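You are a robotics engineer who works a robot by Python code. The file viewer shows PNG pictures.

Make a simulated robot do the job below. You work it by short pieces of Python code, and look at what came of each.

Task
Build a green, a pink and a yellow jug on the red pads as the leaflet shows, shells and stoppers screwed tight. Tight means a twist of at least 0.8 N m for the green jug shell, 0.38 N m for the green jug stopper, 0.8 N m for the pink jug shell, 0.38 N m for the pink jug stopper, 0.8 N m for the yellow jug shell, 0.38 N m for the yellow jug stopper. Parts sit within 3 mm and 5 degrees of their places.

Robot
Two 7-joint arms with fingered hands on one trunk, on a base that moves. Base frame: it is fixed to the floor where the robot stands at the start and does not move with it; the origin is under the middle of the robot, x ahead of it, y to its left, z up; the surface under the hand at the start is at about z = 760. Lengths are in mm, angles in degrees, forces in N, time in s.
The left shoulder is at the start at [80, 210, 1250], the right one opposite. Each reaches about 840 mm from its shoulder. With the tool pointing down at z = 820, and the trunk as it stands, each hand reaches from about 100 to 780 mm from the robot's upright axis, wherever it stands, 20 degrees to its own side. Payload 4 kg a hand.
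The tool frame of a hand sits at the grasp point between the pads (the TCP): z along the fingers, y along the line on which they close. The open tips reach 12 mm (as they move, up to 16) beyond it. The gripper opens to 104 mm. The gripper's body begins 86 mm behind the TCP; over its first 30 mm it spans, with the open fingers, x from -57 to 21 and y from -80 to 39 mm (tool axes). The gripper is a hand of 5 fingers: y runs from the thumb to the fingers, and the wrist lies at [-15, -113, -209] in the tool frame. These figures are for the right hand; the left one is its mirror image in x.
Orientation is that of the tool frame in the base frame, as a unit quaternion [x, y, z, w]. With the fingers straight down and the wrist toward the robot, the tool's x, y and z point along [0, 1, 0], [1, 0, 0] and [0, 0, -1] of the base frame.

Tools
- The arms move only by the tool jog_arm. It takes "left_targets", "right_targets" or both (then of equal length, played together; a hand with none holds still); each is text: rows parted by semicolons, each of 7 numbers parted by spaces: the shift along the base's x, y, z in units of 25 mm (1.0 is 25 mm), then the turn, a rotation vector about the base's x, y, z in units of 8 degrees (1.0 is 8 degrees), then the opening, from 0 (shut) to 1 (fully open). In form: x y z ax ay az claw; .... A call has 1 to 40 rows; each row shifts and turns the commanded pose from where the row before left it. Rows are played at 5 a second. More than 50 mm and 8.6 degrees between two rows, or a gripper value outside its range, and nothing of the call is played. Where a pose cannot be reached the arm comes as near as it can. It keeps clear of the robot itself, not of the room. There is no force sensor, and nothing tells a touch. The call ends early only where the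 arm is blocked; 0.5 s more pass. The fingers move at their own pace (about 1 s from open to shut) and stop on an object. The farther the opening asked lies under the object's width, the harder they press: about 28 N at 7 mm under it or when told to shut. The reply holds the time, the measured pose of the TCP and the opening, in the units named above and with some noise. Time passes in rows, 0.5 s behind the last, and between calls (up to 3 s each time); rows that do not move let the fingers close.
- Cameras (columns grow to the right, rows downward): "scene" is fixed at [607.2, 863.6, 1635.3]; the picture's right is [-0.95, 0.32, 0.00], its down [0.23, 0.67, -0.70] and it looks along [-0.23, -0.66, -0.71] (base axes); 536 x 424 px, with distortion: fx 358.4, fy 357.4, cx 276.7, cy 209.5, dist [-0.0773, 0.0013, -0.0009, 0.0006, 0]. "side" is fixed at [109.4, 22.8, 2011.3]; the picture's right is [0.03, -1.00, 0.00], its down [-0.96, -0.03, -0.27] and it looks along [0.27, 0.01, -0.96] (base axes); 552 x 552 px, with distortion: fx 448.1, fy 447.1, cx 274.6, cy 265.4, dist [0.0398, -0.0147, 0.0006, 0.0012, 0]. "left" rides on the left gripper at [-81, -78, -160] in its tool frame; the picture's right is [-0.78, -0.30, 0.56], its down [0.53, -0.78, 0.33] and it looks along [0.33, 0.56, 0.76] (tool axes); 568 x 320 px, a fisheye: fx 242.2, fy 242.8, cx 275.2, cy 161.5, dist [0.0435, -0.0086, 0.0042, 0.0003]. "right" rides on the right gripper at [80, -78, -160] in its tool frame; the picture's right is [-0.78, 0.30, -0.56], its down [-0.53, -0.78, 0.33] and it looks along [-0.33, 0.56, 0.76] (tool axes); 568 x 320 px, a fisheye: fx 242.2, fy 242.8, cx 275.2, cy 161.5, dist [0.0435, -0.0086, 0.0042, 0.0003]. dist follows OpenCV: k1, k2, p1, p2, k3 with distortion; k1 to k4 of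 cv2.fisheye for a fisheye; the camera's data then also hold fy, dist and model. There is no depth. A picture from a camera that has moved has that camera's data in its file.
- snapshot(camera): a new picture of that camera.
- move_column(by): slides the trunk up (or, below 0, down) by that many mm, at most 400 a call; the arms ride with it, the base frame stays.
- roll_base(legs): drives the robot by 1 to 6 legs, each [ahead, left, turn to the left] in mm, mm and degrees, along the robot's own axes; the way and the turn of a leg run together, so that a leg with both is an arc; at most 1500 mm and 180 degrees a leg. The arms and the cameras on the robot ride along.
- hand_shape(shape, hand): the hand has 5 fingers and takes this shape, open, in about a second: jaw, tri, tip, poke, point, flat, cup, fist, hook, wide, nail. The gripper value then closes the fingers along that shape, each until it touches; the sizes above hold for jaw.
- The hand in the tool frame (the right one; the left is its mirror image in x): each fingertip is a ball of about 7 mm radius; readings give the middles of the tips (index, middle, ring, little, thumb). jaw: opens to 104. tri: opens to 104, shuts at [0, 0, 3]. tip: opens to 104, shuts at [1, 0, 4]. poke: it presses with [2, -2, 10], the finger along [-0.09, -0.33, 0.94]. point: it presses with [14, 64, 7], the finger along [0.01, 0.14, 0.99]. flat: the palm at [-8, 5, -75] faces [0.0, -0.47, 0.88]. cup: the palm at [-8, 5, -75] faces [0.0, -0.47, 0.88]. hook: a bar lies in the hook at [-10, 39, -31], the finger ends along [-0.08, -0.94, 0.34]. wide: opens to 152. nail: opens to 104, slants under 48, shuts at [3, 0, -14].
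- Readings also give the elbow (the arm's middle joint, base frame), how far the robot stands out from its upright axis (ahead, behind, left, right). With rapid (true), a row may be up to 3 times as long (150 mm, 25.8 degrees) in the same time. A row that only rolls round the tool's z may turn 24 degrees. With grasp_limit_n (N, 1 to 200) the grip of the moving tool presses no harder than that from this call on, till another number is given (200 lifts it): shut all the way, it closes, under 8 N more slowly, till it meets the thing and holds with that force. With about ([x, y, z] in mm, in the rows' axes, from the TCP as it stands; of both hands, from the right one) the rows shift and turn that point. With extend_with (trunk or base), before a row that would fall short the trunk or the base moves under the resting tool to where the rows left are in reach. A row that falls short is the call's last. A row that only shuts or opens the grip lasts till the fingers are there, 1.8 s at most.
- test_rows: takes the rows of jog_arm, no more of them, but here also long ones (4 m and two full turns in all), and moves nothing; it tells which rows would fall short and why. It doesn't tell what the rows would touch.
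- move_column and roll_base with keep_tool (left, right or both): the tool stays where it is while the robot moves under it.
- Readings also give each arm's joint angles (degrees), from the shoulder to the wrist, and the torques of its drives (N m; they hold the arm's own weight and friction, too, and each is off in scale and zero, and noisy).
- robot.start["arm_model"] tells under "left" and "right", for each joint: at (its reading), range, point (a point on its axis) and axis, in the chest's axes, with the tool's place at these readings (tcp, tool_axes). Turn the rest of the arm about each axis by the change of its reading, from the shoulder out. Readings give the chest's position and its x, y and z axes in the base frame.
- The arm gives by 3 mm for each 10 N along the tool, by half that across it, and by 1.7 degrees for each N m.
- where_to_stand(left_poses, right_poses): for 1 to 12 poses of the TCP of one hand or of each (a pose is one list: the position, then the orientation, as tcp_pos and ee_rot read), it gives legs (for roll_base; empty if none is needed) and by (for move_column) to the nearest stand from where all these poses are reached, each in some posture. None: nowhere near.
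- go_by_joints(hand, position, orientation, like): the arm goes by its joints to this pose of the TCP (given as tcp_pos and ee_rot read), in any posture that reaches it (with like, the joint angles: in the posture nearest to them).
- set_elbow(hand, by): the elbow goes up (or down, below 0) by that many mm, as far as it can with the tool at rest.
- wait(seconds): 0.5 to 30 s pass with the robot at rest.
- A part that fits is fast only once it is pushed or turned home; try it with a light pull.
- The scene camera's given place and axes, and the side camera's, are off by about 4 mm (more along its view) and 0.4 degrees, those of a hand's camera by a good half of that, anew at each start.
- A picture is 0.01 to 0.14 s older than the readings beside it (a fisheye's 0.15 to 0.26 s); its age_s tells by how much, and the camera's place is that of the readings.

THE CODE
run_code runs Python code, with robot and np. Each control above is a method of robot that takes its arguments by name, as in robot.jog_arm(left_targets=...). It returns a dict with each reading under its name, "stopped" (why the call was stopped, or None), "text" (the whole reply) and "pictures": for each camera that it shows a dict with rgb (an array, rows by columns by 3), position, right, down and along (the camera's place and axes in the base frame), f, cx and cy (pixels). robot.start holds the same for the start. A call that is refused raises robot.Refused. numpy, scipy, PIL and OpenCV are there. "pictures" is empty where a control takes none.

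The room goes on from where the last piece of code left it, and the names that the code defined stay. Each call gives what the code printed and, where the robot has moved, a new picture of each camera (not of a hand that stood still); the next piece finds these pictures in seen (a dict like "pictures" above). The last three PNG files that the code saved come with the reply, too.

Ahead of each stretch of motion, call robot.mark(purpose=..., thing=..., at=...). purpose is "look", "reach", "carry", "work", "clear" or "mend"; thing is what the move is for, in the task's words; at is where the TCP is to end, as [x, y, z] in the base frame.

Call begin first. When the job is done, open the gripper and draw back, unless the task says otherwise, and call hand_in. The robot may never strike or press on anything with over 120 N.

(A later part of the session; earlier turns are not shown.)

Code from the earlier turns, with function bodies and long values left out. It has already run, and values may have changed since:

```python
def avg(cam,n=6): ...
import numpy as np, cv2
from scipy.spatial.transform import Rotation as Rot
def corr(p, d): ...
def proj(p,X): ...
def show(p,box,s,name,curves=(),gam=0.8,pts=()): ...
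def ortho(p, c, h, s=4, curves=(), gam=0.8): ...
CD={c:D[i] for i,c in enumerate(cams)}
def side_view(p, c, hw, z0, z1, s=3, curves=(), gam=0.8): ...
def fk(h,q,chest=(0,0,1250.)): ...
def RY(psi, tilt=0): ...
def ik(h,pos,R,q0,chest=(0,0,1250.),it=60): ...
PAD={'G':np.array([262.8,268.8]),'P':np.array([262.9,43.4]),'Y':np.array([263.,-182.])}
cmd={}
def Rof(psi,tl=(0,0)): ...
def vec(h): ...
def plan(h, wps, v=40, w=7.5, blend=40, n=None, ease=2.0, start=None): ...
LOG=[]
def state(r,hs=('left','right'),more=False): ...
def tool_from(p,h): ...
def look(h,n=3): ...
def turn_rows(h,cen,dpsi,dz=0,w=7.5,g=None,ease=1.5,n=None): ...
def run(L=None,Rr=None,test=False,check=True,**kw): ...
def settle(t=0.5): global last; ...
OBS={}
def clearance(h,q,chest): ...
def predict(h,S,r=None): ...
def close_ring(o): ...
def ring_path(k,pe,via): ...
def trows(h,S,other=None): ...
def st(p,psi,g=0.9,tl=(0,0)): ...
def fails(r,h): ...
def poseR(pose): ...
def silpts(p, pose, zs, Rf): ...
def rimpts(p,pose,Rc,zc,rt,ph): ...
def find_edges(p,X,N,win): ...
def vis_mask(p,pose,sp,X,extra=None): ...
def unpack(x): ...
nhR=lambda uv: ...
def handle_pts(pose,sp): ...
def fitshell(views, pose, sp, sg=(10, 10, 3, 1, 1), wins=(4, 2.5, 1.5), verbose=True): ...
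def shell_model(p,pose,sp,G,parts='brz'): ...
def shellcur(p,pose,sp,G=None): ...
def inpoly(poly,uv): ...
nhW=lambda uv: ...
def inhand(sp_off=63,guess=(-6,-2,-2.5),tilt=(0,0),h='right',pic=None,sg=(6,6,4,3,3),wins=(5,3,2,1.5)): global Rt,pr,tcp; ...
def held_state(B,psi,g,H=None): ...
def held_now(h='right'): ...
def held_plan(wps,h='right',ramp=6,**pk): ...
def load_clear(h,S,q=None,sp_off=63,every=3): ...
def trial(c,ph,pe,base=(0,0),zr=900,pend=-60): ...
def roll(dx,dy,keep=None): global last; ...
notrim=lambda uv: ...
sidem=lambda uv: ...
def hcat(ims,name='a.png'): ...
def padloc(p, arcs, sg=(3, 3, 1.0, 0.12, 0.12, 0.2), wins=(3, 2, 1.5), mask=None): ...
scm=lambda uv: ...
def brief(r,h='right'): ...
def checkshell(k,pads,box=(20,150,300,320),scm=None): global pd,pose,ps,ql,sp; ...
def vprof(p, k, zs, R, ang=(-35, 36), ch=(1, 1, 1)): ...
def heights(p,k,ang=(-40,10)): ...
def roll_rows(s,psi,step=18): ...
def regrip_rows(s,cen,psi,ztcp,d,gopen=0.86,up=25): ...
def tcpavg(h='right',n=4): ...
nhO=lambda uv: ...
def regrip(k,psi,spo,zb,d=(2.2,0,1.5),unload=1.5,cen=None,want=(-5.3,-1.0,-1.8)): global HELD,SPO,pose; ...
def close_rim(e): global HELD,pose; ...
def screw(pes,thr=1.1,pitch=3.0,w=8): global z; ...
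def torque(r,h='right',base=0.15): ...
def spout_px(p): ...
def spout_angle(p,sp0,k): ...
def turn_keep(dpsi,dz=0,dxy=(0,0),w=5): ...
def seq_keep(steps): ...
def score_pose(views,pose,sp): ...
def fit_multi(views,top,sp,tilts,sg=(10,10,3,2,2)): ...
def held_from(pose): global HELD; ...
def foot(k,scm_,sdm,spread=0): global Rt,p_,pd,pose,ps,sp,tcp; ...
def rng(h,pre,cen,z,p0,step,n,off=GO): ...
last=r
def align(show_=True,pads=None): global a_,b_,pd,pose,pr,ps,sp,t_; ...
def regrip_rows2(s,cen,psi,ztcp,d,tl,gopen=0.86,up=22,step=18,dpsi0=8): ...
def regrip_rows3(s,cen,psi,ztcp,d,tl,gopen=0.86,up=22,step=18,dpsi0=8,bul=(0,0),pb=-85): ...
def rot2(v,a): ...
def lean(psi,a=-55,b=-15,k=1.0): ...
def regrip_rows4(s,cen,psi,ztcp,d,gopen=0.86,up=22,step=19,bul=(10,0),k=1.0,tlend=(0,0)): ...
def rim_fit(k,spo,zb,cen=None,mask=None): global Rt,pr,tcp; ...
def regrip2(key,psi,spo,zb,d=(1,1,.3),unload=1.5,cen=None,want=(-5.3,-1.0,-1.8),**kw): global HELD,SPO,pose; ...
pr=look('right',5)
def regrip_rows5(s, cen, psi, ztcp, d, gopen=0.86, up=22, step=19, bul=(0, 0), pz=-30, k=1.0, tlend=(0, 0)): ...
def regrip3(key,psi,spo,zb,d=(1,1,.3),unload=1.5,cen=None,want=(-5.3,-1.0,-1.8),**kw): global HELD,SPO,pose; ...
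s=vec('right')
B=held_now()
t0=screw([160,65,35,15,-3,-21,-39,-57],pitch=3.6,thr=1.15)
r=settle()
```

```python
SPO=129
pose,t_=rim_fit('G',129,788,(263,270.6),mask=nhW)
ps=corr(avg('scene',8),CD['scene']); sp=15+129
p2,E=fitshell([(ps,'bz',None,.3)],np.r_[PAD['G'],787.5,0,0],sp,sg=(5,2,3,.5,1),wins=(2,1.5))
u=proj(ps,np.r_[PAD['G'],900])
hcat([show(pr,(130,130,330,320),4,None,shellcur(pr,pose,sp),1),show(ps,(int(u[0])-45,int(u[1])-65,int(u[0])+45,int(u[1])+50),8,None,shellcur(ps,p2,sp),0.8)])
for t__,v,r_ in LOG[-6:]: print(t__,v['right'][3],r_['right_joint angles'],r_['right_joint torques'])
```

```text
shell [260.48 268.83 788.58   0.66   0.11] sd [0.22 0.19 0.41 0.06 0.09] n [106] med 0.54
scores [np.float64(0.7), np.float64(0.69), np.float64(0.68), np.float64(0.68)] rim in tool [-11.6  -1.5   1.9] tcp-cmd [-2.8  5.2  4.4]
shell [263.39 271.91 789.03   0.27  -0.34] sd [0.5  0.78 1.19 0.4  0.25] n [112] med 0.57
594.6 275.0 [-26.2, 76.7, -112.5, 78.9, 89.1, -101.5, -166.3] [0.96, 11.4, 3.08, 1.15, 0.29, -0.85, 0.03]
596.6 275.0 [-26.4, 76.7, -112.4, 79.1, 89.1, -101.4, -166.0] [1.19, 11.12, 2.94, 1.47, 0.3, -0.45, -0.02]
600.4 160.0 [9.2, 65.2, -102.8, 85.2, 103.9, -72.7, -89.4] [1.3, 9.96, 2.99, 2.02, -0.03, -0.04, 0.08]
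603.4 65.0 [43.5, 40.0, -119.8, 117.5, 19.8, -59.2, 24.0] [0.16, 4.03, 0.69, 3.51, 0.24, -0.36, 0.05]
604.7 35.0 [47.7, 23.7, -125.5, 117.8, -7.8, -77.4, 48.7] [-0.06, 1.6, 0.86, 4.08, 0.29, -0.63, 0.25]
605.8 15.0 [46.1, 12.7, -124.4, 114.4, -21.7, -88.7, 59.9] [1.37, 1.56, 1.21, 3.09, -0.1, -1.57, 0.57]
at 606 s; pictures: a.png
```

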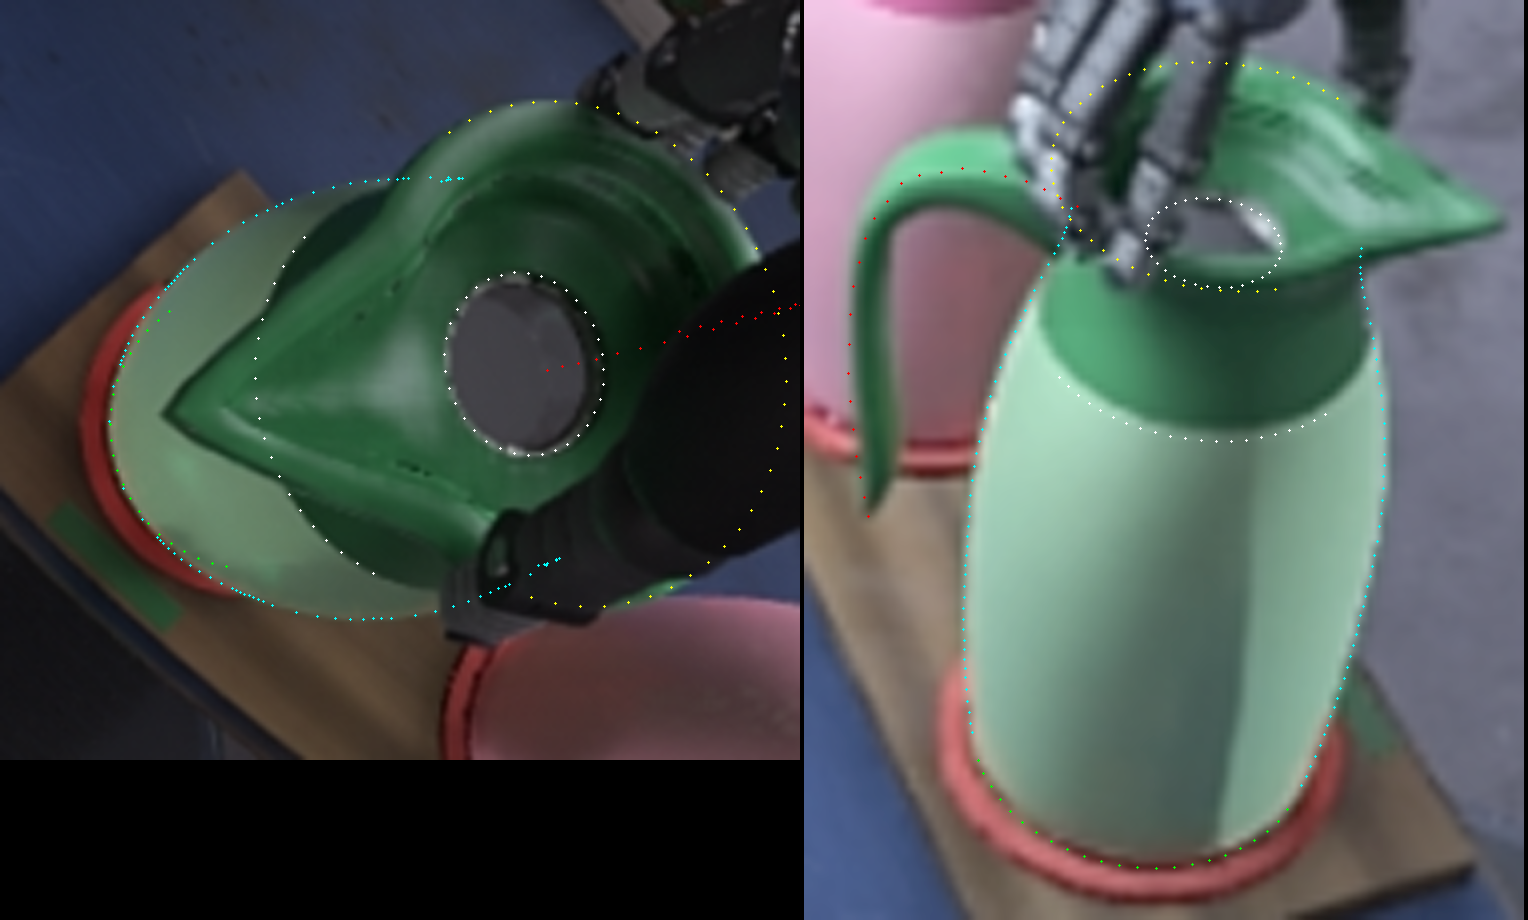

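```python
s=vec('right'); cen=s[:2]+RY(15)[:2,:2]@np.array([-11.6,-1.5])
S=turn_rows('right',cen,-6,dz=-0.5,n=3,ease=.3); S[:,:2]+=np.array([1/3,2/3,1])[:,None]*np.array([-0.5,4.5])
r=run(None,S,quiet=True); brief(r); r=settle(); brief(r); print(torque(r,base=0))
SPO=133; pose,t_=rim_fit('G',133,788,(262.5,270.3),mask=nhW)
hcat([show(pr,(130,130,330,320),4,None,shellcur(pr,pose,cmd['right']['psi']+SPO),1)])
```

```text
["right joints allow a turn about the tool's z of: [170.0, -270.0]"]
t 607.3 Bz 784.9 psi 9.0 dpos [-2.4  4.9  4.4] lag [0.71 0.38 2.93] w 100.1 tq [1.11, -0.01, 1.29, 1.51, -0.24, -1.5, 0.81] thumb [-0.9, -58.1, 1.9] idx [7.0, 51.1, 4.8]
t 607.8 Bz 784.9 psi 9.0 dpos [-2.3  5.   4.4] lag [0.54 0.37 3.02] w 100.1 tq [1.84, 0.36, 1.41, 1.88, -0.04, -1.51, 0.76] thumb [-0.9, -58.1, 1.9] idx [5.9, 50.7, 4.3]
(np.float64(1.7752508288217566), np.float64(0.9529774092427056))
shell [261.79 268.42 788.15   0.46  -0.18] sd [0.23 0.2  0.39 0.06 0.08] n [110] med 0.58
scores [np.float64(0.74), np.float64(0.73), np.float64(0.73), np.float64(0.7)] rim in tool [-14.1  -2.4   1.7] tcp-cmd [-2.1  3.9  4.3]
at 608 s; pictures: scene, right, side, a.png
```

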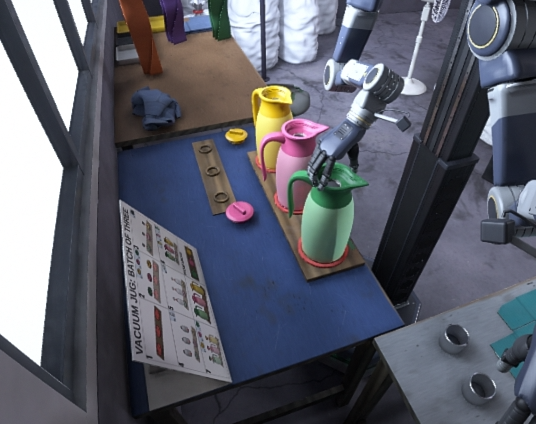

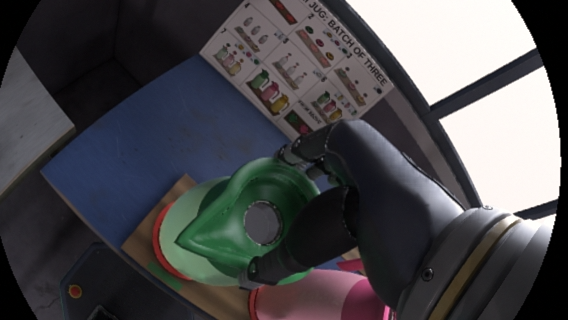

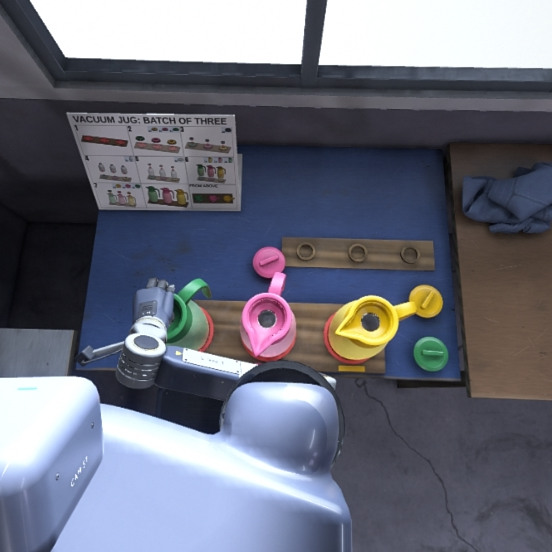

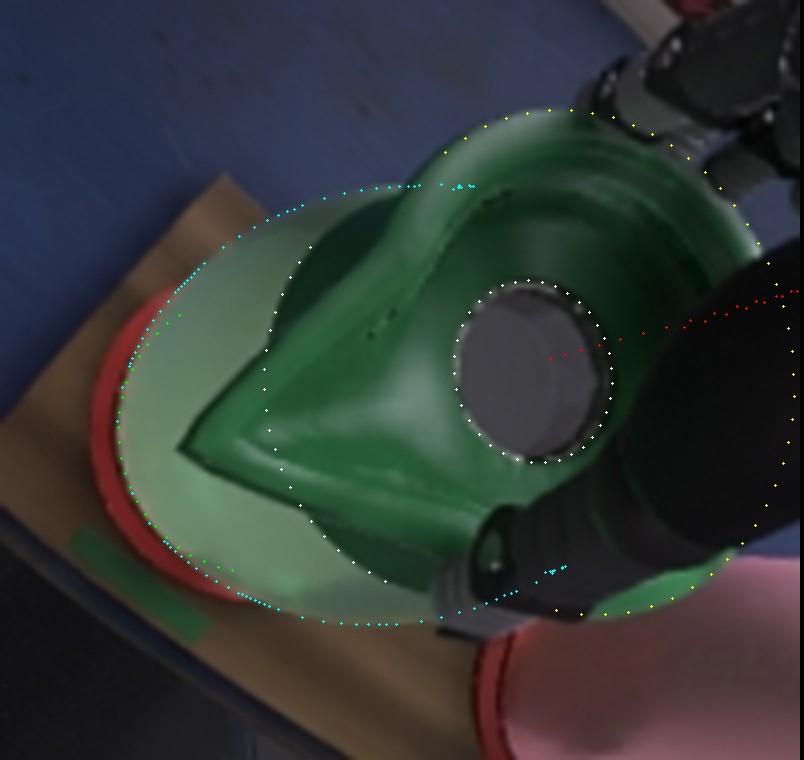

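```python
robot.mark(purpose='clear',thing='green jug shell',at=[275,255,1135])
s=vec('right'); s1=s.copy(); s1[3]+=2.8; s1[2]+=3.5; s1[:2]+=[-1.5,2]; s2=s1.copy(); s2[4]=0.86
P=plan('right',[((s1[0],s1[1],1105),None,None,(0,0)),((300,262,1140),35,0.7)],start=s2,blend=20,v=30)
r=run(None,np.r_[[s1,s2],P],more=True); r=settle()
ps=corr(avg('scene',10),CD['scene']); pd=corr(avg('side',8),CD['side']); pr=look('right',5)
print([heights(ps,k) for k in 'GPY'])
ims=[]
for k,sp in (('G',143),('P',170)):
    p2,E=fitshell([(ps,'brzc',None,.3)]+([(pd,'brz',None,.3)] if k=='P' else []),np.r_[PAD[k],787.5,0,0],sp,sg=(5,3,3,1,1),wins=(2,1.5))
    u=proj(ps,np.r_[PAD[k],900]); ims.append(show(ps,(int(u[0])-45,int(u[1])-65,int(u[0])+45,int(u[1])+50),7,None,shellcur(ps,p2,sp),0.8))
hcat(ims)
```

```text
["right joints allow a turn about the tool's z of: [60.0, -60.0]"]
right t 610.8 pos [ 298.6  264.3 1139.5] cmd [ 300.  262. 1140.] dpos [-1.4  2.3 -0.5] psi 35.0 drot [ 0.21  0.41 -0.28] w 105.5 elb [55.6, 11.4, 1156.3]
   tips [[6.5, 56.0, 3.8], [-10.7, 59.8, 2.7], [-27.1, 61.2, -0.4], [-42.7, 58.5, -19.6], [-0.7, -60.0, 1.4]] 
   q [59.5, -3.3, -109.9, 124.5, -11.4, -89.5, 10.9] tq [-0.01, -2.25, -0.54, 5.19, -0.14, 0.81, 0.04] chest [2.5, 225.1, 1458.9]
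[(np.float64(789.04), np.float64(788.98)), (np.float64(788.95), np.float64(790.08)), (np.float64(788.02), np.float64(794.12))]
shell [263.52 272.19 787.8    0.72  -0.49] sd [0.46 0.7  0.96 0.15 0.12] n [138] med 0.38
shell [260.52  42.73 785.57  -0.17   0.32] sd [0.2  0.36 0.38 0.09 0.07] n [119, 89] med 0.81
at 611 s; pictures: scene, right, side, a.png
```

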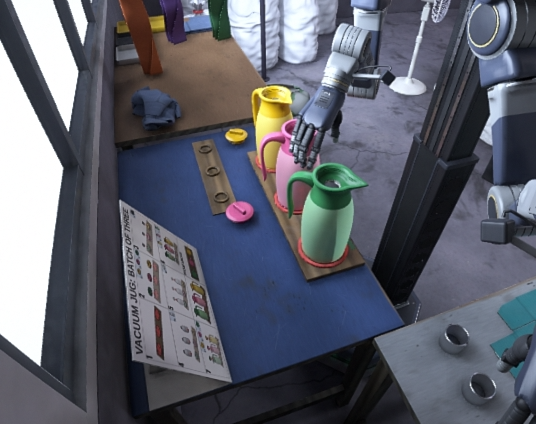

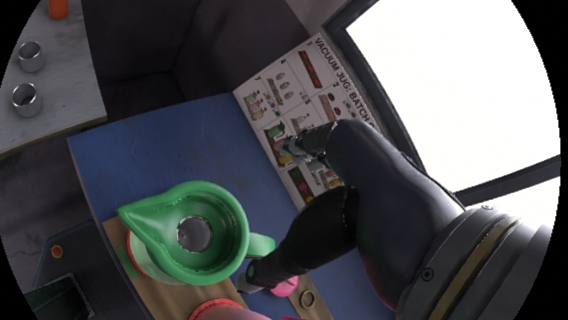

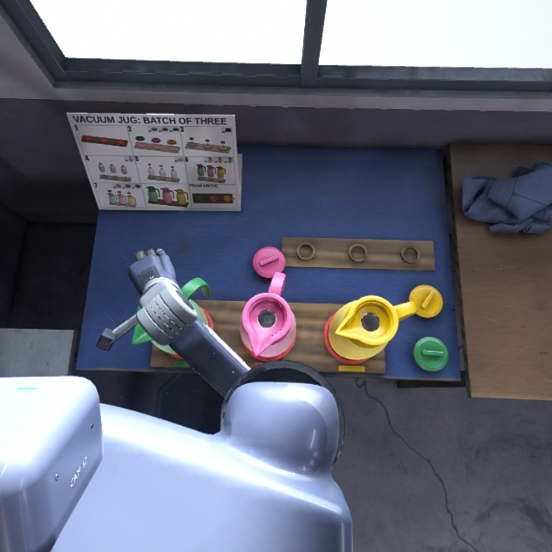

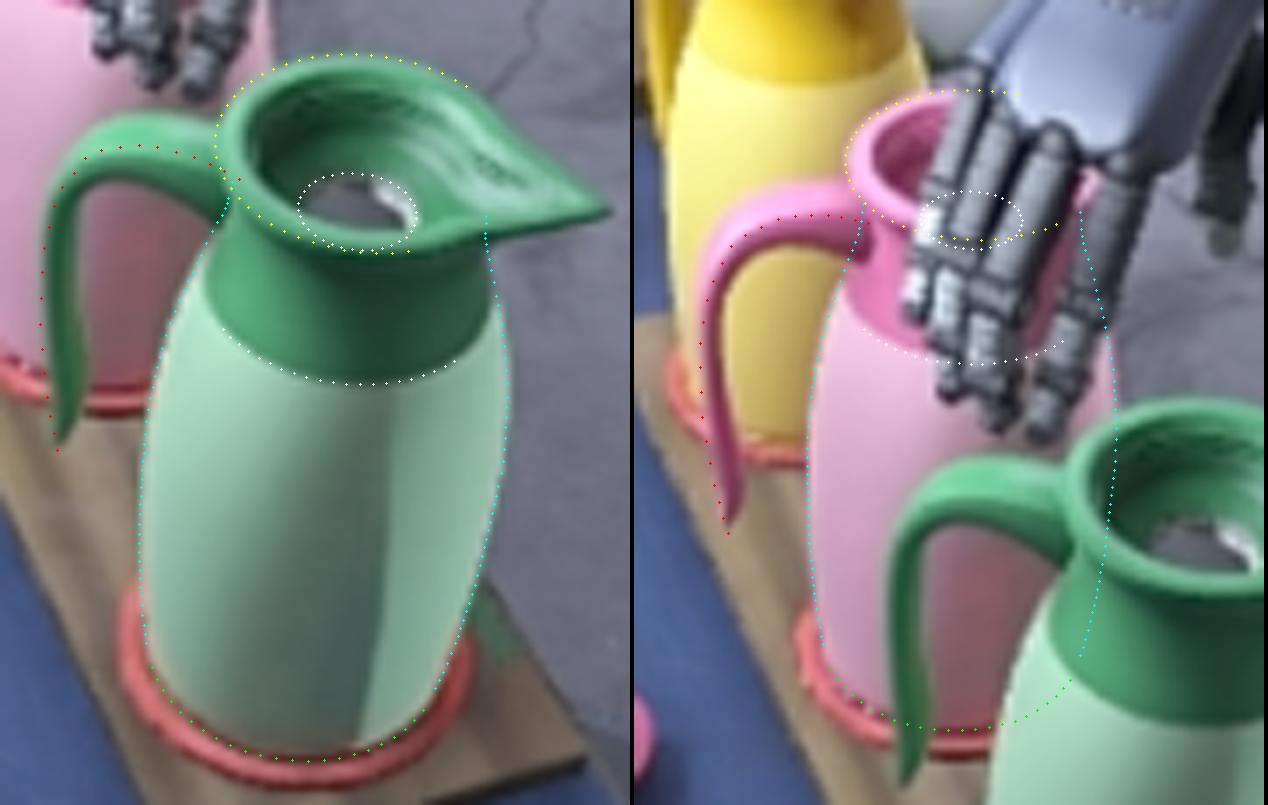

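```python
pose,t_=rim_fit('G',108,788,(262.5,270.3))
ps=corr(avg('scene',24),CD['scene']); pd=corr(avg('side',16),CD['side'])
STP={'P':(461.5,49),'Y':(364,-388),'G':(220.5,-392)}
ims=[ortho(pd,(*STP[k],795),65,4) for k in 'PYG']; hcat(ims,'a.png')
hcat([side_view(ps,STP['P'],65,755,810,6),side_view(ps,STP['Y'],65,755,810,6)],'b.png')
hcat([show(pr,(110,170,290,300),8,None,shellcur(pr,pose,143)[1:2],0.7)],'c.png')
```

```text
shell [262.43 270.01 787.03   0.07   0.35] sd [0.29 0.46 0.35 0.11 0.09] n [98] med 0.67
scores [np.float64(0.59), np.float64(0.58), np.float64(0.58), np.float64(0.57)] rim in tool [ 22.9 -25.   78.7] tcp-cmd [-1.7  2.8 -1.3]
at 611 s; pictures: a.png, b.png, c.png
```

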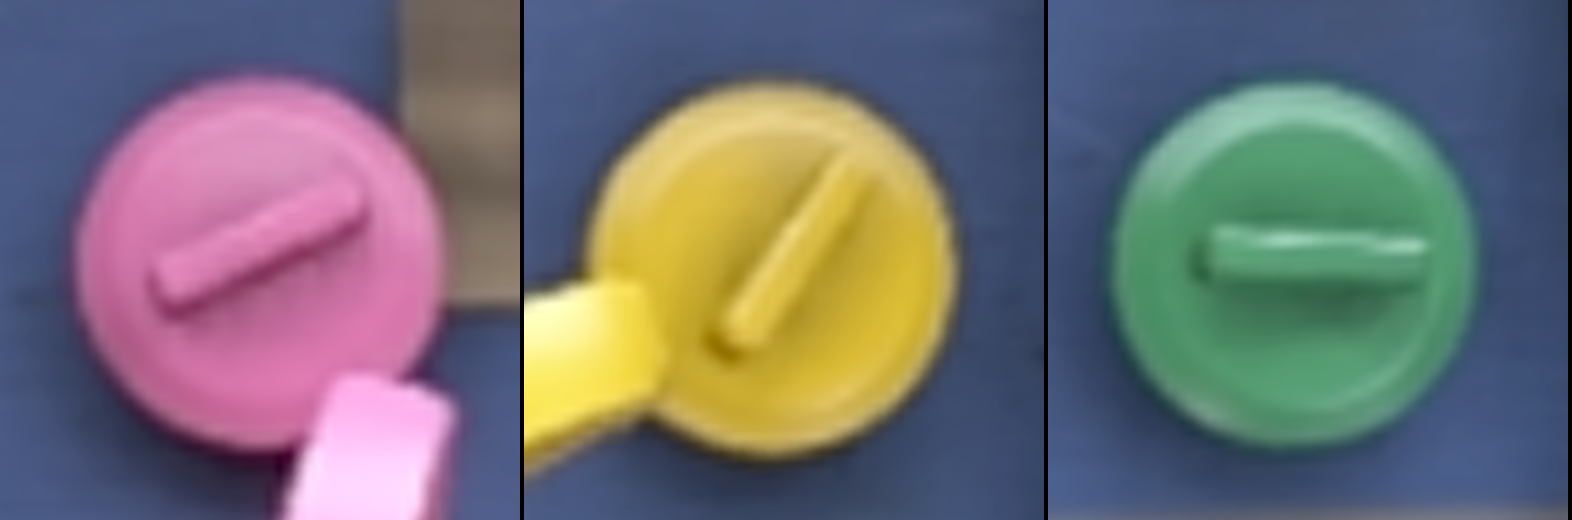

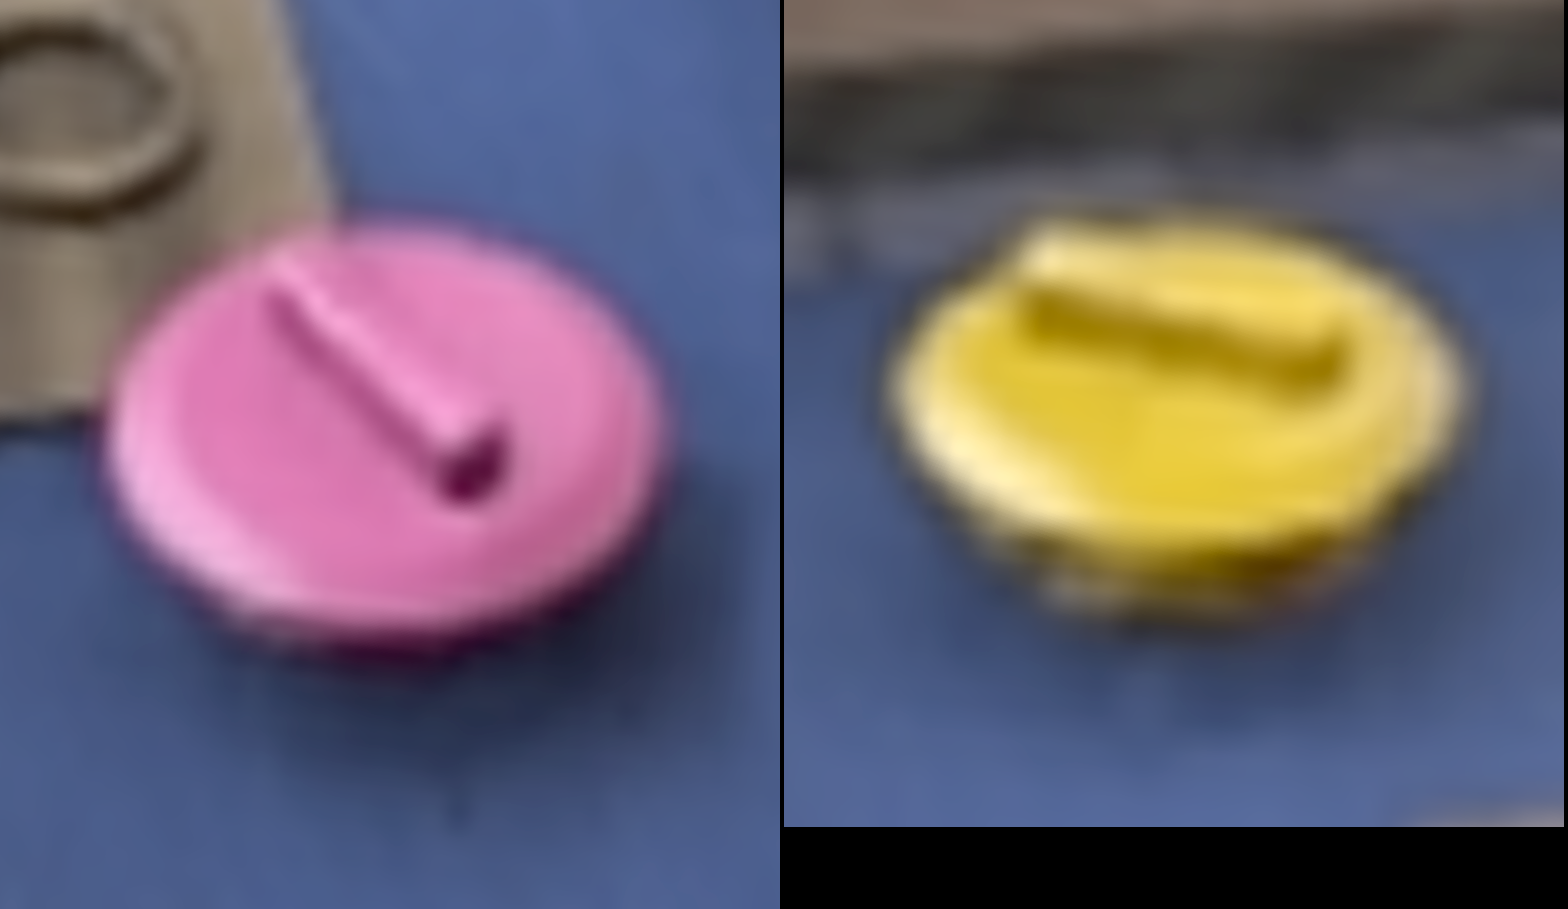

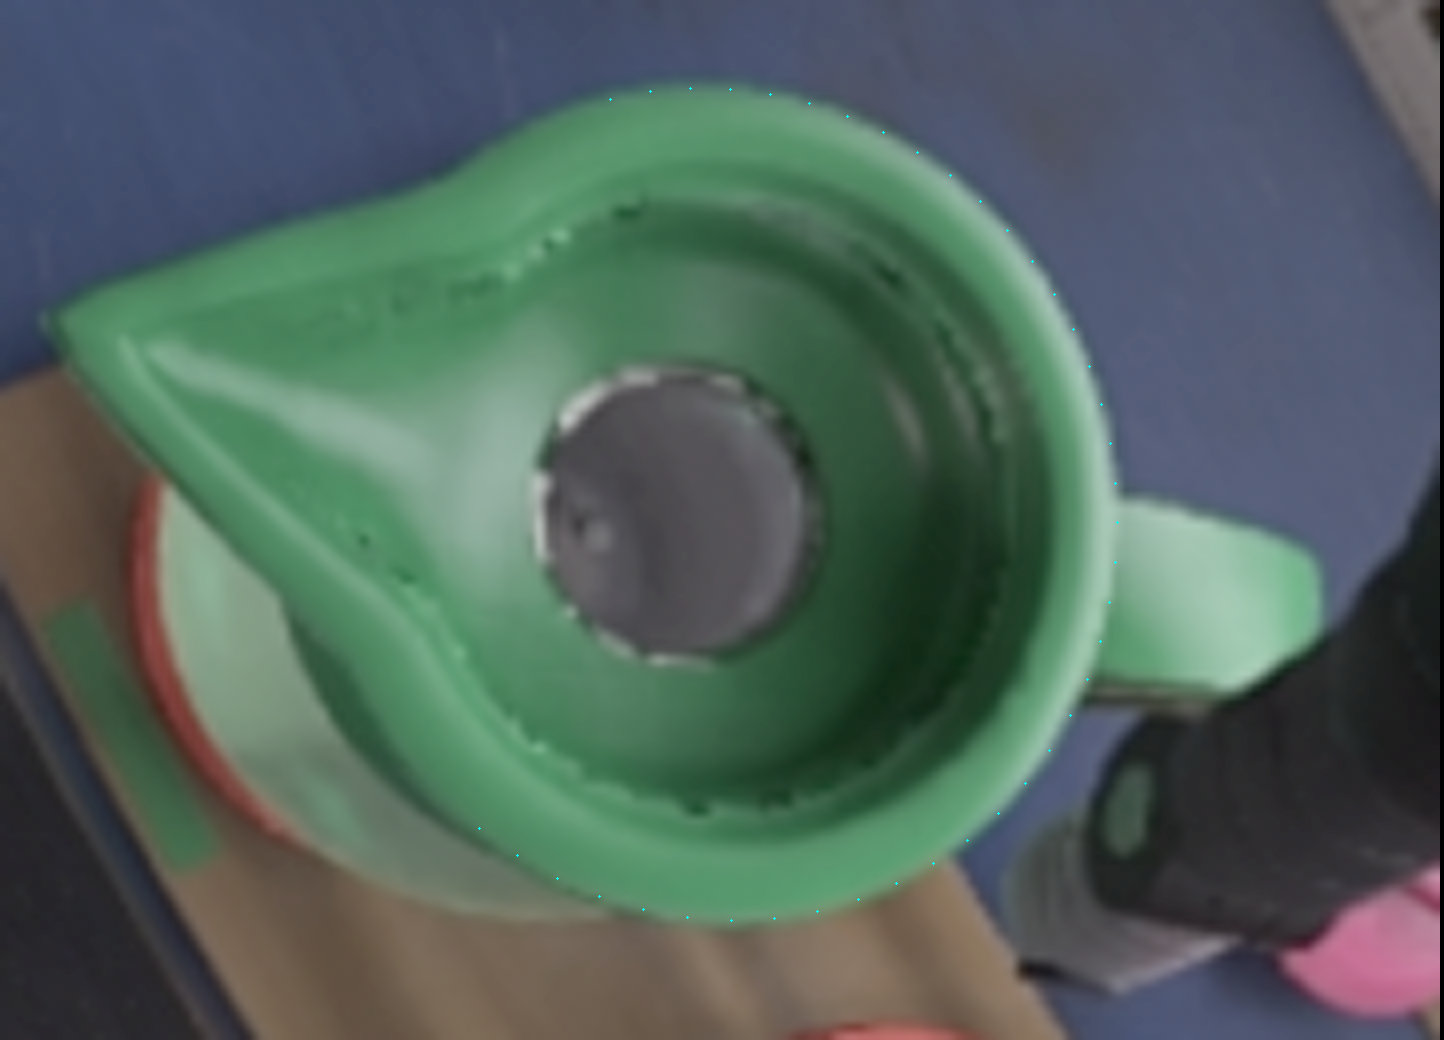

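```python
OBS['G']=(PAD['G'],OBS['Y'][1])
robot.mark(purpose='reach',thing='pink jug stopper',at=[461.5,49,802])
r=robot.hand_shape(shape='tri',hand='right'); last=r; cmd['right']['g']=1.0
def roll2(dx,dy):
    def meas(h):
        p=avg(h,5); return tool_from(p,h)[:2]
    m0={h:meas(h) for h in cmd}; keepc={h:cmd[h]['p'].copy() for h in cmd}
    r=roll(dx,dy); r=settle()
    for h in cmd:
        p,R=meas(h); cmd[h]['p']=keepc[h]+np.r_[(p-m0[h][0])[:2],0]; cmd[h]['psi']+=np.degrees(Rot.from_matrix(R@m0[h][1].T).as_rotvec())[2]
    state(r); print(r['chest position']); return r
r=roll2(0,-218)
T=np.array([461.5,49,905.])
P=plan('right',[((480,42,1115),100,0.72),((470,45,1000),114),(T,114)],v=34,blend=45)
print(len(P),fails(trows('right',P),'right'))
q=np.array(last['right_joint angles']); ch=np.array(last['chest position'])
for x in P[::2]:
    q,e=ik('right',x[:3],Rof(x[3],x[5:7]),q,ch); cl,E=clearance('right',q,ch); print(x[:4].round(0),q.round(0),E.round(0),cl,'%.3f'%e)
print(clearance('right',q,ch-[0,0,103]))
```

```text
base [  1.3 222.8  -0.2] -> [1.  3.9 0.1]
left t 617.6 pos [ 330.3  617.5 1201.5] cmd [ 329.2  619.3 1199. ] dpos [ 1.1 -1.8  2.5] psi 45.0 drot [-0.19  0.45 -0.18] w 81.6 elb [84.7, 386.7, 1210.4]
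right t 617.6 pos [ 297.2   42.  1139.2] cmd [ 300.   44. 1140.] dpos [-2.8 -2.  -0.8] psi 35.0 drot [ 0.16  0.3  -0.03] w 94.3 elb [55.3, -207.0, 1159.4]
left t 618.4 pos [ 331.4  619.1 1201.3] cmd [ 325.69  617.61 1199.  ] dpos [5.71 1.49 2.3 ] psi 45.2 drot [-0.19  0.45 -0.38] w 81.6 elb [84.7, 386.7, 1210.4]
right t 618.4 pos [ 296.2   43.3 1138.5] cmd [ 297.28   41.43 1140.  ] dpos [-1.08  1.87 -1.5 ] psi 35.2 drot [ 0.11  0.46 -0.24] w 94.3 elb [57.9, -209.5, 1157.7]
[1.0, 3.7, 1457.4]
17 ([7, 8, 9, 10, 11], '(row 8: joint 1 at its end (1 is at the shoulder); short by 21.0 mm and 7.0 degrees; anoth')
[ 302.   41. 1139.   37.] [  61.   -5. -109.  124.  -10.  -89.    6.] [  53. -200. 1158.] {'upper': 'Y 129', 'elbow': 'Y 113', 'fore': 'Y 135', 'wrist': 'P 235', 'cam': 'P 208'} 0.000
[ 338.   42. 1134.   50.] [  79.  -16. -109.  118.   -1.  -89.  -24.] [  45. -134. 1168.] {'upper': 'Y 144', 'elbow': 'Y 128', 'fore': 'Y 145', 'wrist': 'P 231', 'cam': 'P 202'} 0.000
[ 378.   42. 1129.   64.] [ 100.  -27. -115.  108.    4.  -95.  -50.] [  83.  -79. 1186.] {'upper': 'Y 142', 'elbow': 'Y 126', 'fore': 'Y 145', 'wrist': 'P 234', 'cam': 'P 197'} 0.000
[ 419.   42. 1123.   78.] [107. -61. -90.  94. -24. -97. -96.] [ 136.   48. 1312.] {'upper': 'P 206', 'elbow': 'P 190', 'fore': 'P 210', 'wrist': 'Y 246', 'cam': 'P 194'} 0.000
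[ 458.   42. 1114.   93.] [ 107.  -66.  -87.   90.  -32.  -94. -110.] [ 140.   60. 1337.] {'upper': 'P 229', 'elbow': 'P 213', 'fore': 'P 225', 'wrist': 'P 242', 'cam': 'P 181'} 0.164
[ 476.   43. 1067.  106.] [ 107.  -58.  -89.   74.  -32. -112. -124.] [ 134.   40. 1297.] {'upper': 'P 193', 'elbow': 'P 177', 'fore': 'P 167', 'wrist': 'P 178', 'cam': 'P 142'} 0.658
[ 470.   45. 1002.  112.] [ 107.  -53.  -87.   65.  -32. -113. -132.] [ 130.   27. 1278.] {'upper': 'P 176', 'elbow': 'P 160', 'fore': 'P 116', 'wrist': 'P 120', 'cam': 'P 90'} 0.825
[464.  48. 937. 114.] [ 107.  -46.  -87.   69.  -21. -103. -131.] [ 123.    4. 1249.] {'upper': 'P 154', 'elbow': 'P 138', 'fore': 'P 96', 'wrist': 'P 107', 'cam': 'P 66'} 0.562
[462.  49. 905. 114.] [ 107.  -44.  -84.   54.  -21. -106. -131.] [ 121.   -2. 1243.] {'upper': 'P 150', 'elbow': 'P 134', 'fore': 'P 33', 'wrist': 'P 37', 'cam': 'P 12'} 0.943
({'upper': 'P 68', 'elbow': 'P 52', 'fore': 'P -43', 'wrist': 'P 24', 'cam': 'P -2'}, array([ 120.91,   -2.21, 1139.56]))
at 622 s; pictures: scene, right, left, side
```

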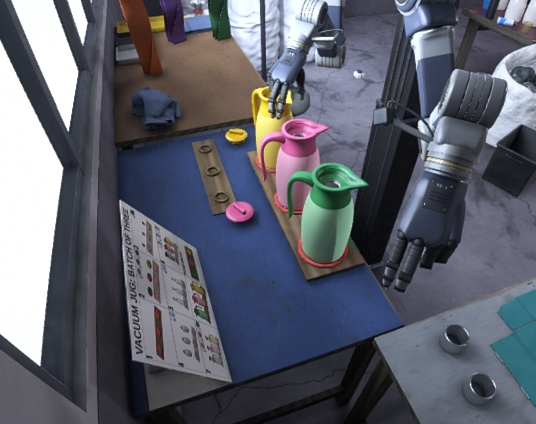

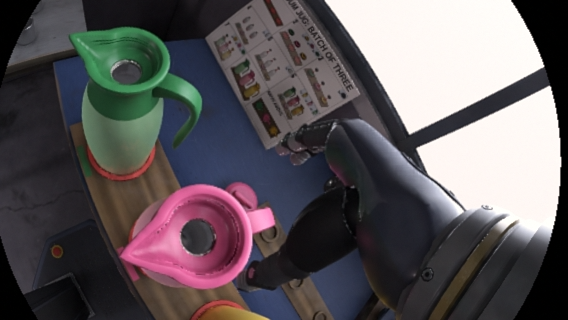

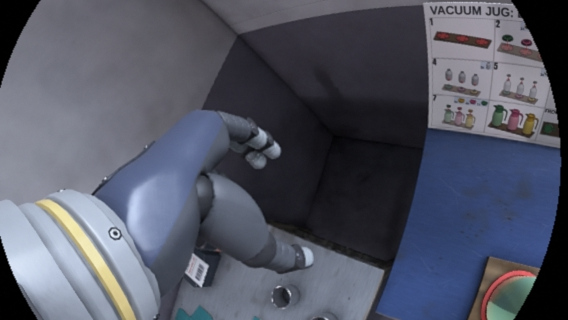

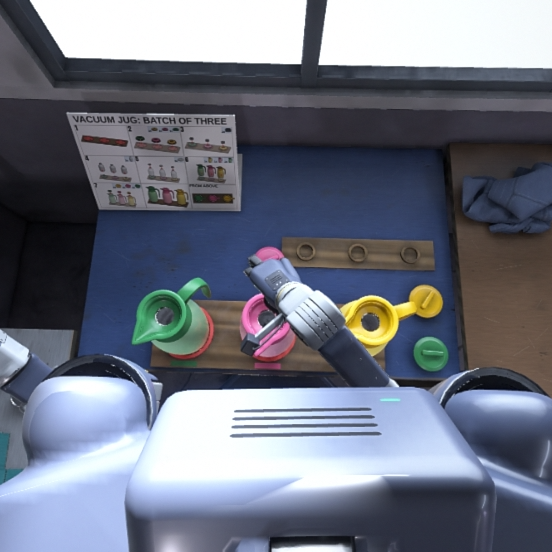

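```python
ch=np.array(last['chest position']); q0=np.array(last['right_joint angles']); print(q0)
def posture(T,psi,ch,seed):
    return ik('right',np.array(T,float),RY(psi),np.array(seed,float),ch,it=200)
for seed in ([20,70,-100,80,90,-60,-30],[5,70,-125,60,110,-50,-40],[30,60,-80,60,70,-50,-30]):
    qb,e=posture((461.5,49,905),114,ch,seed); print('low',qb.round(0),'%.4f'%e,clearance('right',qb,ch-[0,0,103]))
    q=qb
    for z_ in (950,1000,1050,1120): q,e=posture((461.5+(z_-905)*.08,49,z_),114,ch,q)
    print(' high',q.round(0),clearance('right',q,ch)[1])
    o=[]
    for u in np.linspace(0,1,11):
        P_,R,pts,ax=fk('right',q0+(q-q0)*u,ch); tips=P_+np.array([[0,60,10],[0,-60,10],[80,-78,-140]])@R.T; o.append(np.r_[P_[:2],tips[:,2].min()])
    print(np.array(o).round(0).T)
```

```text
[  59.3   -3.4 -109.9  124.5  -11.6  -89.5   11.1]
low [  -7.   52.  -82.   21.  111.  -60. -106.] 0.0001 ({'upper': 'Y 50', 'elbow': 'Y 34', 'fore': 'Y 38', 'wrist': 'P 166', 'cam': 'P 96'}, array([ 312.78, -199.44, 1166.5 ]))
 high [ 11.  71. -86.  59. 107. -71. -75.] [ 351.6  -282.45 1356.65]
[[ 296.  275.  262.  258.  266.  284.  312.  349.  391.  435.  479.]
 [  43.   41.   27.    6.  -15.  -33.  -42.  -38.  -22.    8.   49.]
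 [1130. 1071. 1020.  981.  956.  945.  949.  967.  999. 1046. 1110.]]
low [  -7.   54.  -96.   21.  126.  -58. -107.] 0.0001 ({'upper': 'Y 66', 'elbow': 'Y 50', 'fore': 'Y 51', 'wrist': 'P 166', 'cam': 'P 96'}, array([ 323.8 , -198.42, 1181.21]))
 high [  11.   79. -100.   59.  123.  -63.  -78.] [ 364.17 -282.47 1401.59]
[[ 296.  267.  246.  235.  237.  253.  282.  322.  370.  424.  479.]
 [  43.   48.   35.   13.  -12.  -34.  -46.  -44.  -28.    4.   49.]
 [1130. 1070. 1017.  977.  951.  940.  944.  961.  993. 1042. 1110.]]
low [  -7.   50.  -72.   21.  101.  -62. -105.] 0.0001 ({'upper': 'Y 41', 'elbow': 'Y 25', 'fore': 'Y 28', 'wrist': 'P 166', 'cam': 'P 96'}, array([ 304.79, -197.62, 1157.02]))
 high [ 10.  65. -76.  59.  97. -76. -73.] [ 340.92 -275.05 1327.33]
[[ 296.  280.  271.  271.  282.  302.  330.  364.  403.  442.  479.]
 [  43.   37.   21.    0.  -20.  -36.  -42.  -38.  -21.    9.   49.]
 [1130. 1071. 1021.  983.  959.  949.  953.  971. 1002. 1049. 1110.]]
at 622 s; pictures: none, as the robot has not moved
```

```python
T=np.array([461.5,49,905.])
for wp in ([((330,0,1110),55,0.72),((480,20,1110),100),((470,45,1000),114),(T,114)],
           [((380,-40,1115),45,0.72),((490,0,1105),95),((470,45,1000),114),(T,114)],
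           [((420,20,1125),40,0.72),((490,30,1105),90),((470,45,1000),114),(T,114)],
           [((480,30,1115),45,0.72),((480,45,1040),100),((470,47,980),114),(T,114)],):
    P=plan('right',wp,v=34,blend=45); print(len(P),fails(trows('right',P),'right'))
    q=np.array(last['right_joint angles'])
    for i,x in enumerate(P):
        q,e=ik('right',x[:3],Rof(x[3],x[5:7]),q,ch); cl,E=clearance('right',q,ch)
        if i%4==3 or i==len(P)-1: print('  ',x[:4].round(0),q.round(0),E.round(0),cl['elbow'],cl['fore'],cl['cam'],'%.3f'%e)
```

```text
17 ([], '')
   [ 339.    6. 1113.   57.] [ 51.  10. -85. 118.  22. -83. -16.] [  94. -259. 1161.] Y 95 Y 110 P 182 0.000
   [ 431.   14. 1110.   85.] [ 26.  41. -66.  89.  62. -77. -41.] [ 241. -309. 1225.] Y 110 Y 134 P 192 0.000
   [ 473.   37. 1034.  110.] [  9.  50. -62.  54.  79. -75. -79.] [ 296. -258. 1256.] Y 126 Y 149 P 162 0.000
   [462.  49. 913. 114.] [  -7.   47.  -58.   24.   86.  -65. -103.] [ 293. -198. 1247.] Y 115 Y 109 P 104 0.000
   [462.  49. 905. 114.] [  -9.   48.  -58.   21.   87.  -64. -105.] [ 293. -192. 1248.] Y 116 Y 108 P 103 0.000
18 ([6, 7, 8, 9, 10, 11], '(row 7: joint 1 at its end (1 is at the shoulder); short by 9.0 mm and 4.0 degrees; anothe')
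   [ 368.  -23. 1119.   45.] [ 82. -11. -99. 119.   7. -88. -29.] [  52. -157. 1162.] Y 117 Y 128 P 188 0.000
   [ 444.  -17. 1109.   74.] [ 107.  -45.  -96.   96.  -10. -112.  -90.] [ 121.   -1. 1244.] P 135 P 155 P 183 0.391
   [ 482.   18. 1063.  103.] [ 107.  -54.  -90.   81.  -24. -111. -120.] [ 130.   29. 1280.] P 161 P 163 P 140 0.559
   [464.  48. 938. 114.] [ 107.  -46.  -86.   58.  -24. -114. -133.] [ 123.    4. 1249.] P 138 P 58 P 41 1.000
   [462.  49. 905. 114.] [ 107.  -35.  -97.   57.   -4. -105. -123.] [ 110.  -37. 1212.] P 121 P 36 P 18 0.830
18 ([7, 8, 9, 10, 11, 12], '(row 8: joint 1 at its end (1 is at the shoulder); short by 11.0 mm and 7.0 degrees; anoth')
   [ 395.   25. 1128.   40.] [  91.  -24. -111.  111.   -7.  -85.  -27.] [  63.  -92. 1181.] Y 133 Y 149 P 196 0.000
   [ 461.   26. 1113.   69.] [107. -66. -84.  94. -29. -85. -95.] [ 140.   61. 1338.] P 214 P 223 P 182 0.074
   [ 483.   35. 1068.   98.] [ 107.  -56.  -88.   75.  -31. -113. -121.] [ 132.   36. 1291.] P 171 P 159 P 137 0.738
   [464.  48. 938. 114.] [ 107.  -40.  -96.   60.  -11. -112. -126.] [ 116.  -20. 1226.] P 125 P 59 P 41 0.893
   [462.  49. 905. 114.] [ 107.  -39.  -92.   54.  -11. -112. -128.] [ 114.  -23. 1223.] P 124 P 27 P 19 1.060
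19 ([7, 8, 9, 10, 11, 12, 13, 14, 15], '(row 8: joint 1 at its end (1 is at the shoulder); short by 12.0 mm and 7.0 degrees; anoth')
   [ 392.   35. 1127.   40.] [  90.  -25. -112.  110.   -9.  -85.  -26.] [  61.  -89. 1182.] Y 136 Y 152 P 195 0.000
   [ 477.   34. 1095.   60.] [107. -52. -95.  87. -17. -87. -76.] [ 129.   24. 1273.] P 156 P 173 P 162 0.185
   [ 479.   42. 1054.   88.] [ 107.  -49.  -94.   76.  -16. -110. -104.] [ 126.   14. 1261.] P 146 P 143 P 129 0.709
   [469.  47. 969. 113.] [ 107.  -43.  -95.   61.  -16. -115. -126.] [ 120.   -6. 1239.] P 131 P 77 P 60 0.924
   [462.  49. 905. 114.] [ 107.  -44.  -82.   55.  -21.  -99. -129.] [ 121.   -2. 1243.] P 134 P 32 P 3 0.799
at 625 s; pictures: scene, side
```

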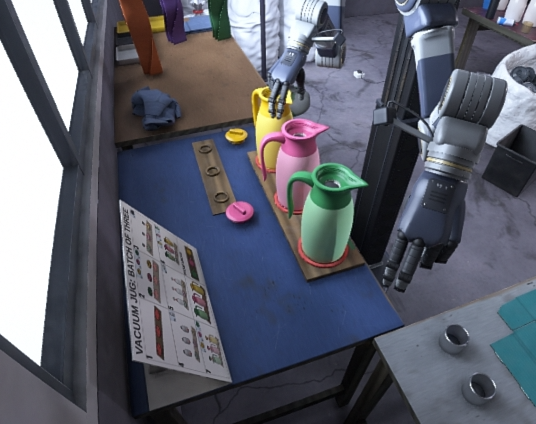

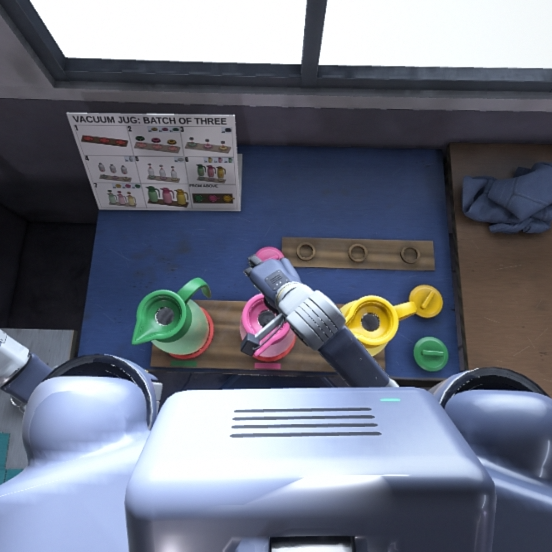

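```python
P=plan('right',[((330,0,1110),55,0.72),((485,20,1110),100),((468,46,1010),114),((463,47,955),114)],v=34,blend=45)
r=run(None,P,more=True); r=settle()
q=np.array(r['right_joint angles']); ch=np.array(r['chest position'])
print(clearance('right',q,ch-[0,0,125]))
pr=look('right',6); hcat([cv2.resize(pr['rgb'],None,fx=3,fy=3,interpolation=cv2.INTER_CUBIC)])
```

```text
15 rows: right hand would fall short: row 7, 8, 9, 10 (row 7: joint 1 at its end (1 is at the shoulder); short by 9.0 mm and 2.0 degrees; another posture of the arm reaches the last pose; with extend_with the robot looks for a place from which the rows are in reach)

Traceback (most recent call last):
  File "code241", line 2, in <module>
    r=run(None,P,more=True); r=settle()
  File "code30", line 10, in run
    print(b.getvalue()); raise RuntimeError('not in reach; nothing moved')
                         ^^^^^^^^^^^^^^^^^^^^^^^^^^^^^^^^^^^^^^^^^^^^^^^^^
RuntimeError: not in reach; nothing moved
at 628 s; pictures: scene, side
```

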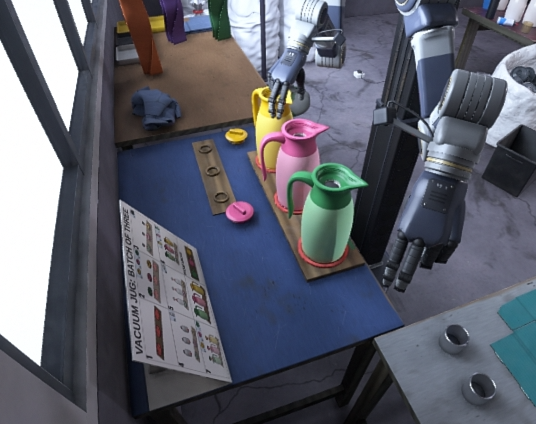

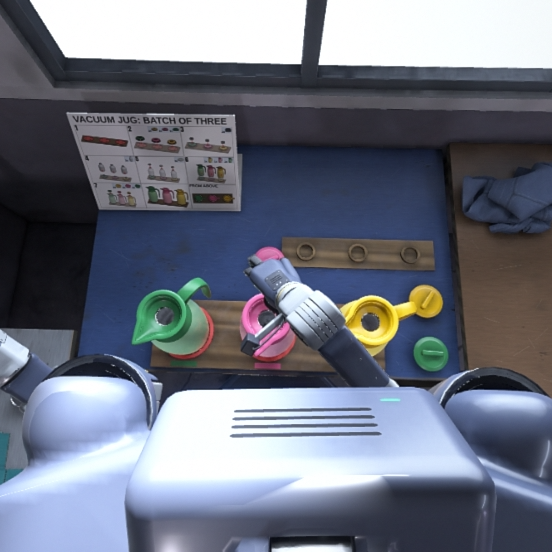

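```python
for w1 in ((305,20,1102,68),(310,10,1105,62),(315,10,1100,75)):
    P=plan('right',[(w1[:3],w1[3],0.72),((485,20,1105),105),((468,46,1010),114),((463,47,955),114)],v=34,blend=45); print(len(P),fails(trows('right',P),'right'))
    q=np.array(last['right_joint angles'])
    for i,x in enumerate(P):
        q,e=ik('right',x[:3],Rof(x[3],x[5:7]),q,ch); cl,E=clearance('right',q,ch)
        if i%4==3 or i==len(P)-1: print('  ',x[:4].round(0),q.round(0),E.round(0),cl['elbow'],cl['fore'],cl['cam'],'%.3f'%e)
```

```text
16 ([], '')
   [ 304.   27. 1115.   57.] [  62.   10. -105.  122.   17.  -82.   -8.] [  89. -269. 1163.] Y 102 Y 118 P 184 0.000
   [ 390.   20. 1103.   85.] [ 30.  34. -68.  97.  56. -79. -38.] [ 209. -303. 1204.] Y 92 Y 116 P 177 0.000
   [ 475.   35. 1052.  110.] [  9.  50. -61.  56.  79. -78. -77.] [ 298. -260. 1259.] Y 130 Y 155 P 178 0.000
   [463.  47. 955. 114.] [ -0.  47. -60.  37.  81. -69. -94.] [ 291. -224. 1246.] Y 114 Y 120 P 115 0.000
16 ([], '')
   [ 311.   18. 1113.   57.] [  62.   13. -104.  121.   19.  -81.   -7.] [  96. -281. 1166.] Y 105 Y 119 P 183 0.000
   [ 405.   15. 1105.   85.] [ 29.  37. -68.  95.  59. -78. -39.] [ 221. -310. 1213.] Y 101 Y 125 P 182 0.000
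   [ 475.   35. 1050.  110.] [  9.  51. -62.  56.  80. -77. -78.] [ 300. -262. 1262.] Y 132 Y 157 P 177 0.000
   [463.  47. 955. 114.] [ -0.  47. -61.  37.  82. -69. -94.] [ 293. -225. 1247.] Y 115 Y 121 P 115 0.000
17 ([], '')
   [ 307.   25. 1119.   56.] [  63.    8. -104.  122.   16.  -84.  -10.] [  82. -257. 1161.] Y 102 Y 118 P 188 0.000
   [ 365.   13. 1101.   84.] [ 35.  28. -71. 103.  51. -81. -37.] [ 178. -301. 1189.] Y 87 Y 109 P 175 0.000
   [ 478.   27. 1079.  107.] [ 12.  51. -60.  61.  78. -80. -72.] [ 298. -271. 1262.] Y 134 Y 159 Y 197 0.000
   [464.  47. 963. 114.] [  0.  47. -60.  39.  81. -70. -92.] [ 291. -227. 1246.] Y 114 Y 123 P 119 0.000
   [463.  47. 955. 114.] [ -0.  47. -60.  37.  81. -69. -94.] [ 291. -224. 1245.] Y 113 Y 120 P 115 0.000
at 630 s; pictures: scene, side
```

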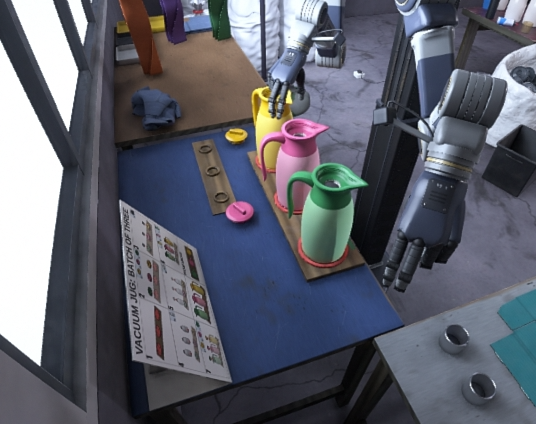

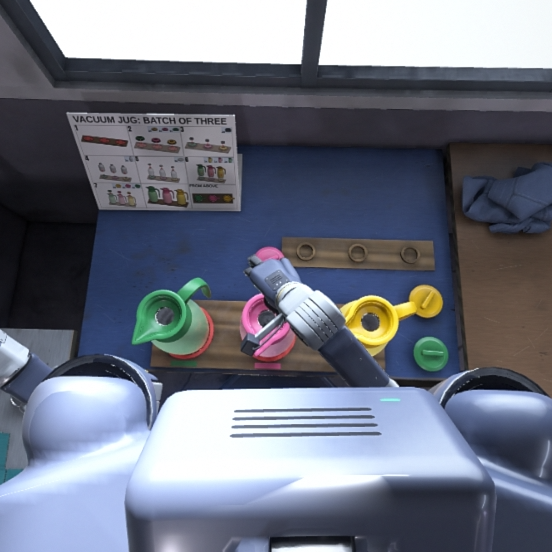

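```python
P=plan('right',[((305,20,1102),68,0.72),((485,20,1105),105),((468,46,1010),114),((463,47,955),114)],v=34,blend=45)
r=run(None,P,more=True); r=settle()
q=np.array(r['right_joint angles']); ch=np.array(r['chest position'])
print(clearance('right',q,ch-[0,0,125]))
pr=look('right',6); hcat([cv2.resize(pr['rgb'],None,fx=3,fy=3,interpolation=cv2.INTER_CUBIC)])
```

```text
["right joints allow a turn about the tool's z of: [200.0, -20.0]"]
right t 636.6 pos [461.2  48.6 953.3] cmd [463.  47. 955.] dpos [-1.8  1.6 -1.7] psi 114.0 drot [-0.38  0.15 -0.57] w 76.4 elb [287.3, -224.1, 1242.9]
   tips [[8.7, 44.0, 4.3], [-8.8, 44.2, 3.9], [-24.8, -7.1, -55.8], [-36.3, -7.9, -61.4], [0.0, -44.7, 2.6]] 
   q [-0.3, 46.2, -59.0, 38.6, 79.5, -69.3, -92.4] tq [0.54, 13.37, 2.52, 4.68, 0.87, -0.13, 0.03] chest [2.4, 4.7, 1458.6]
({'upper': 'Y 3', 'elbow': 'Y -13', 'fore': 'Y 1', 'wrist': 'P 169', 'cam': 'P 99'}, array([ 289.59, -222.73, 1118.95]))
at 637 s; pictures: scene, right, side, a.png
```

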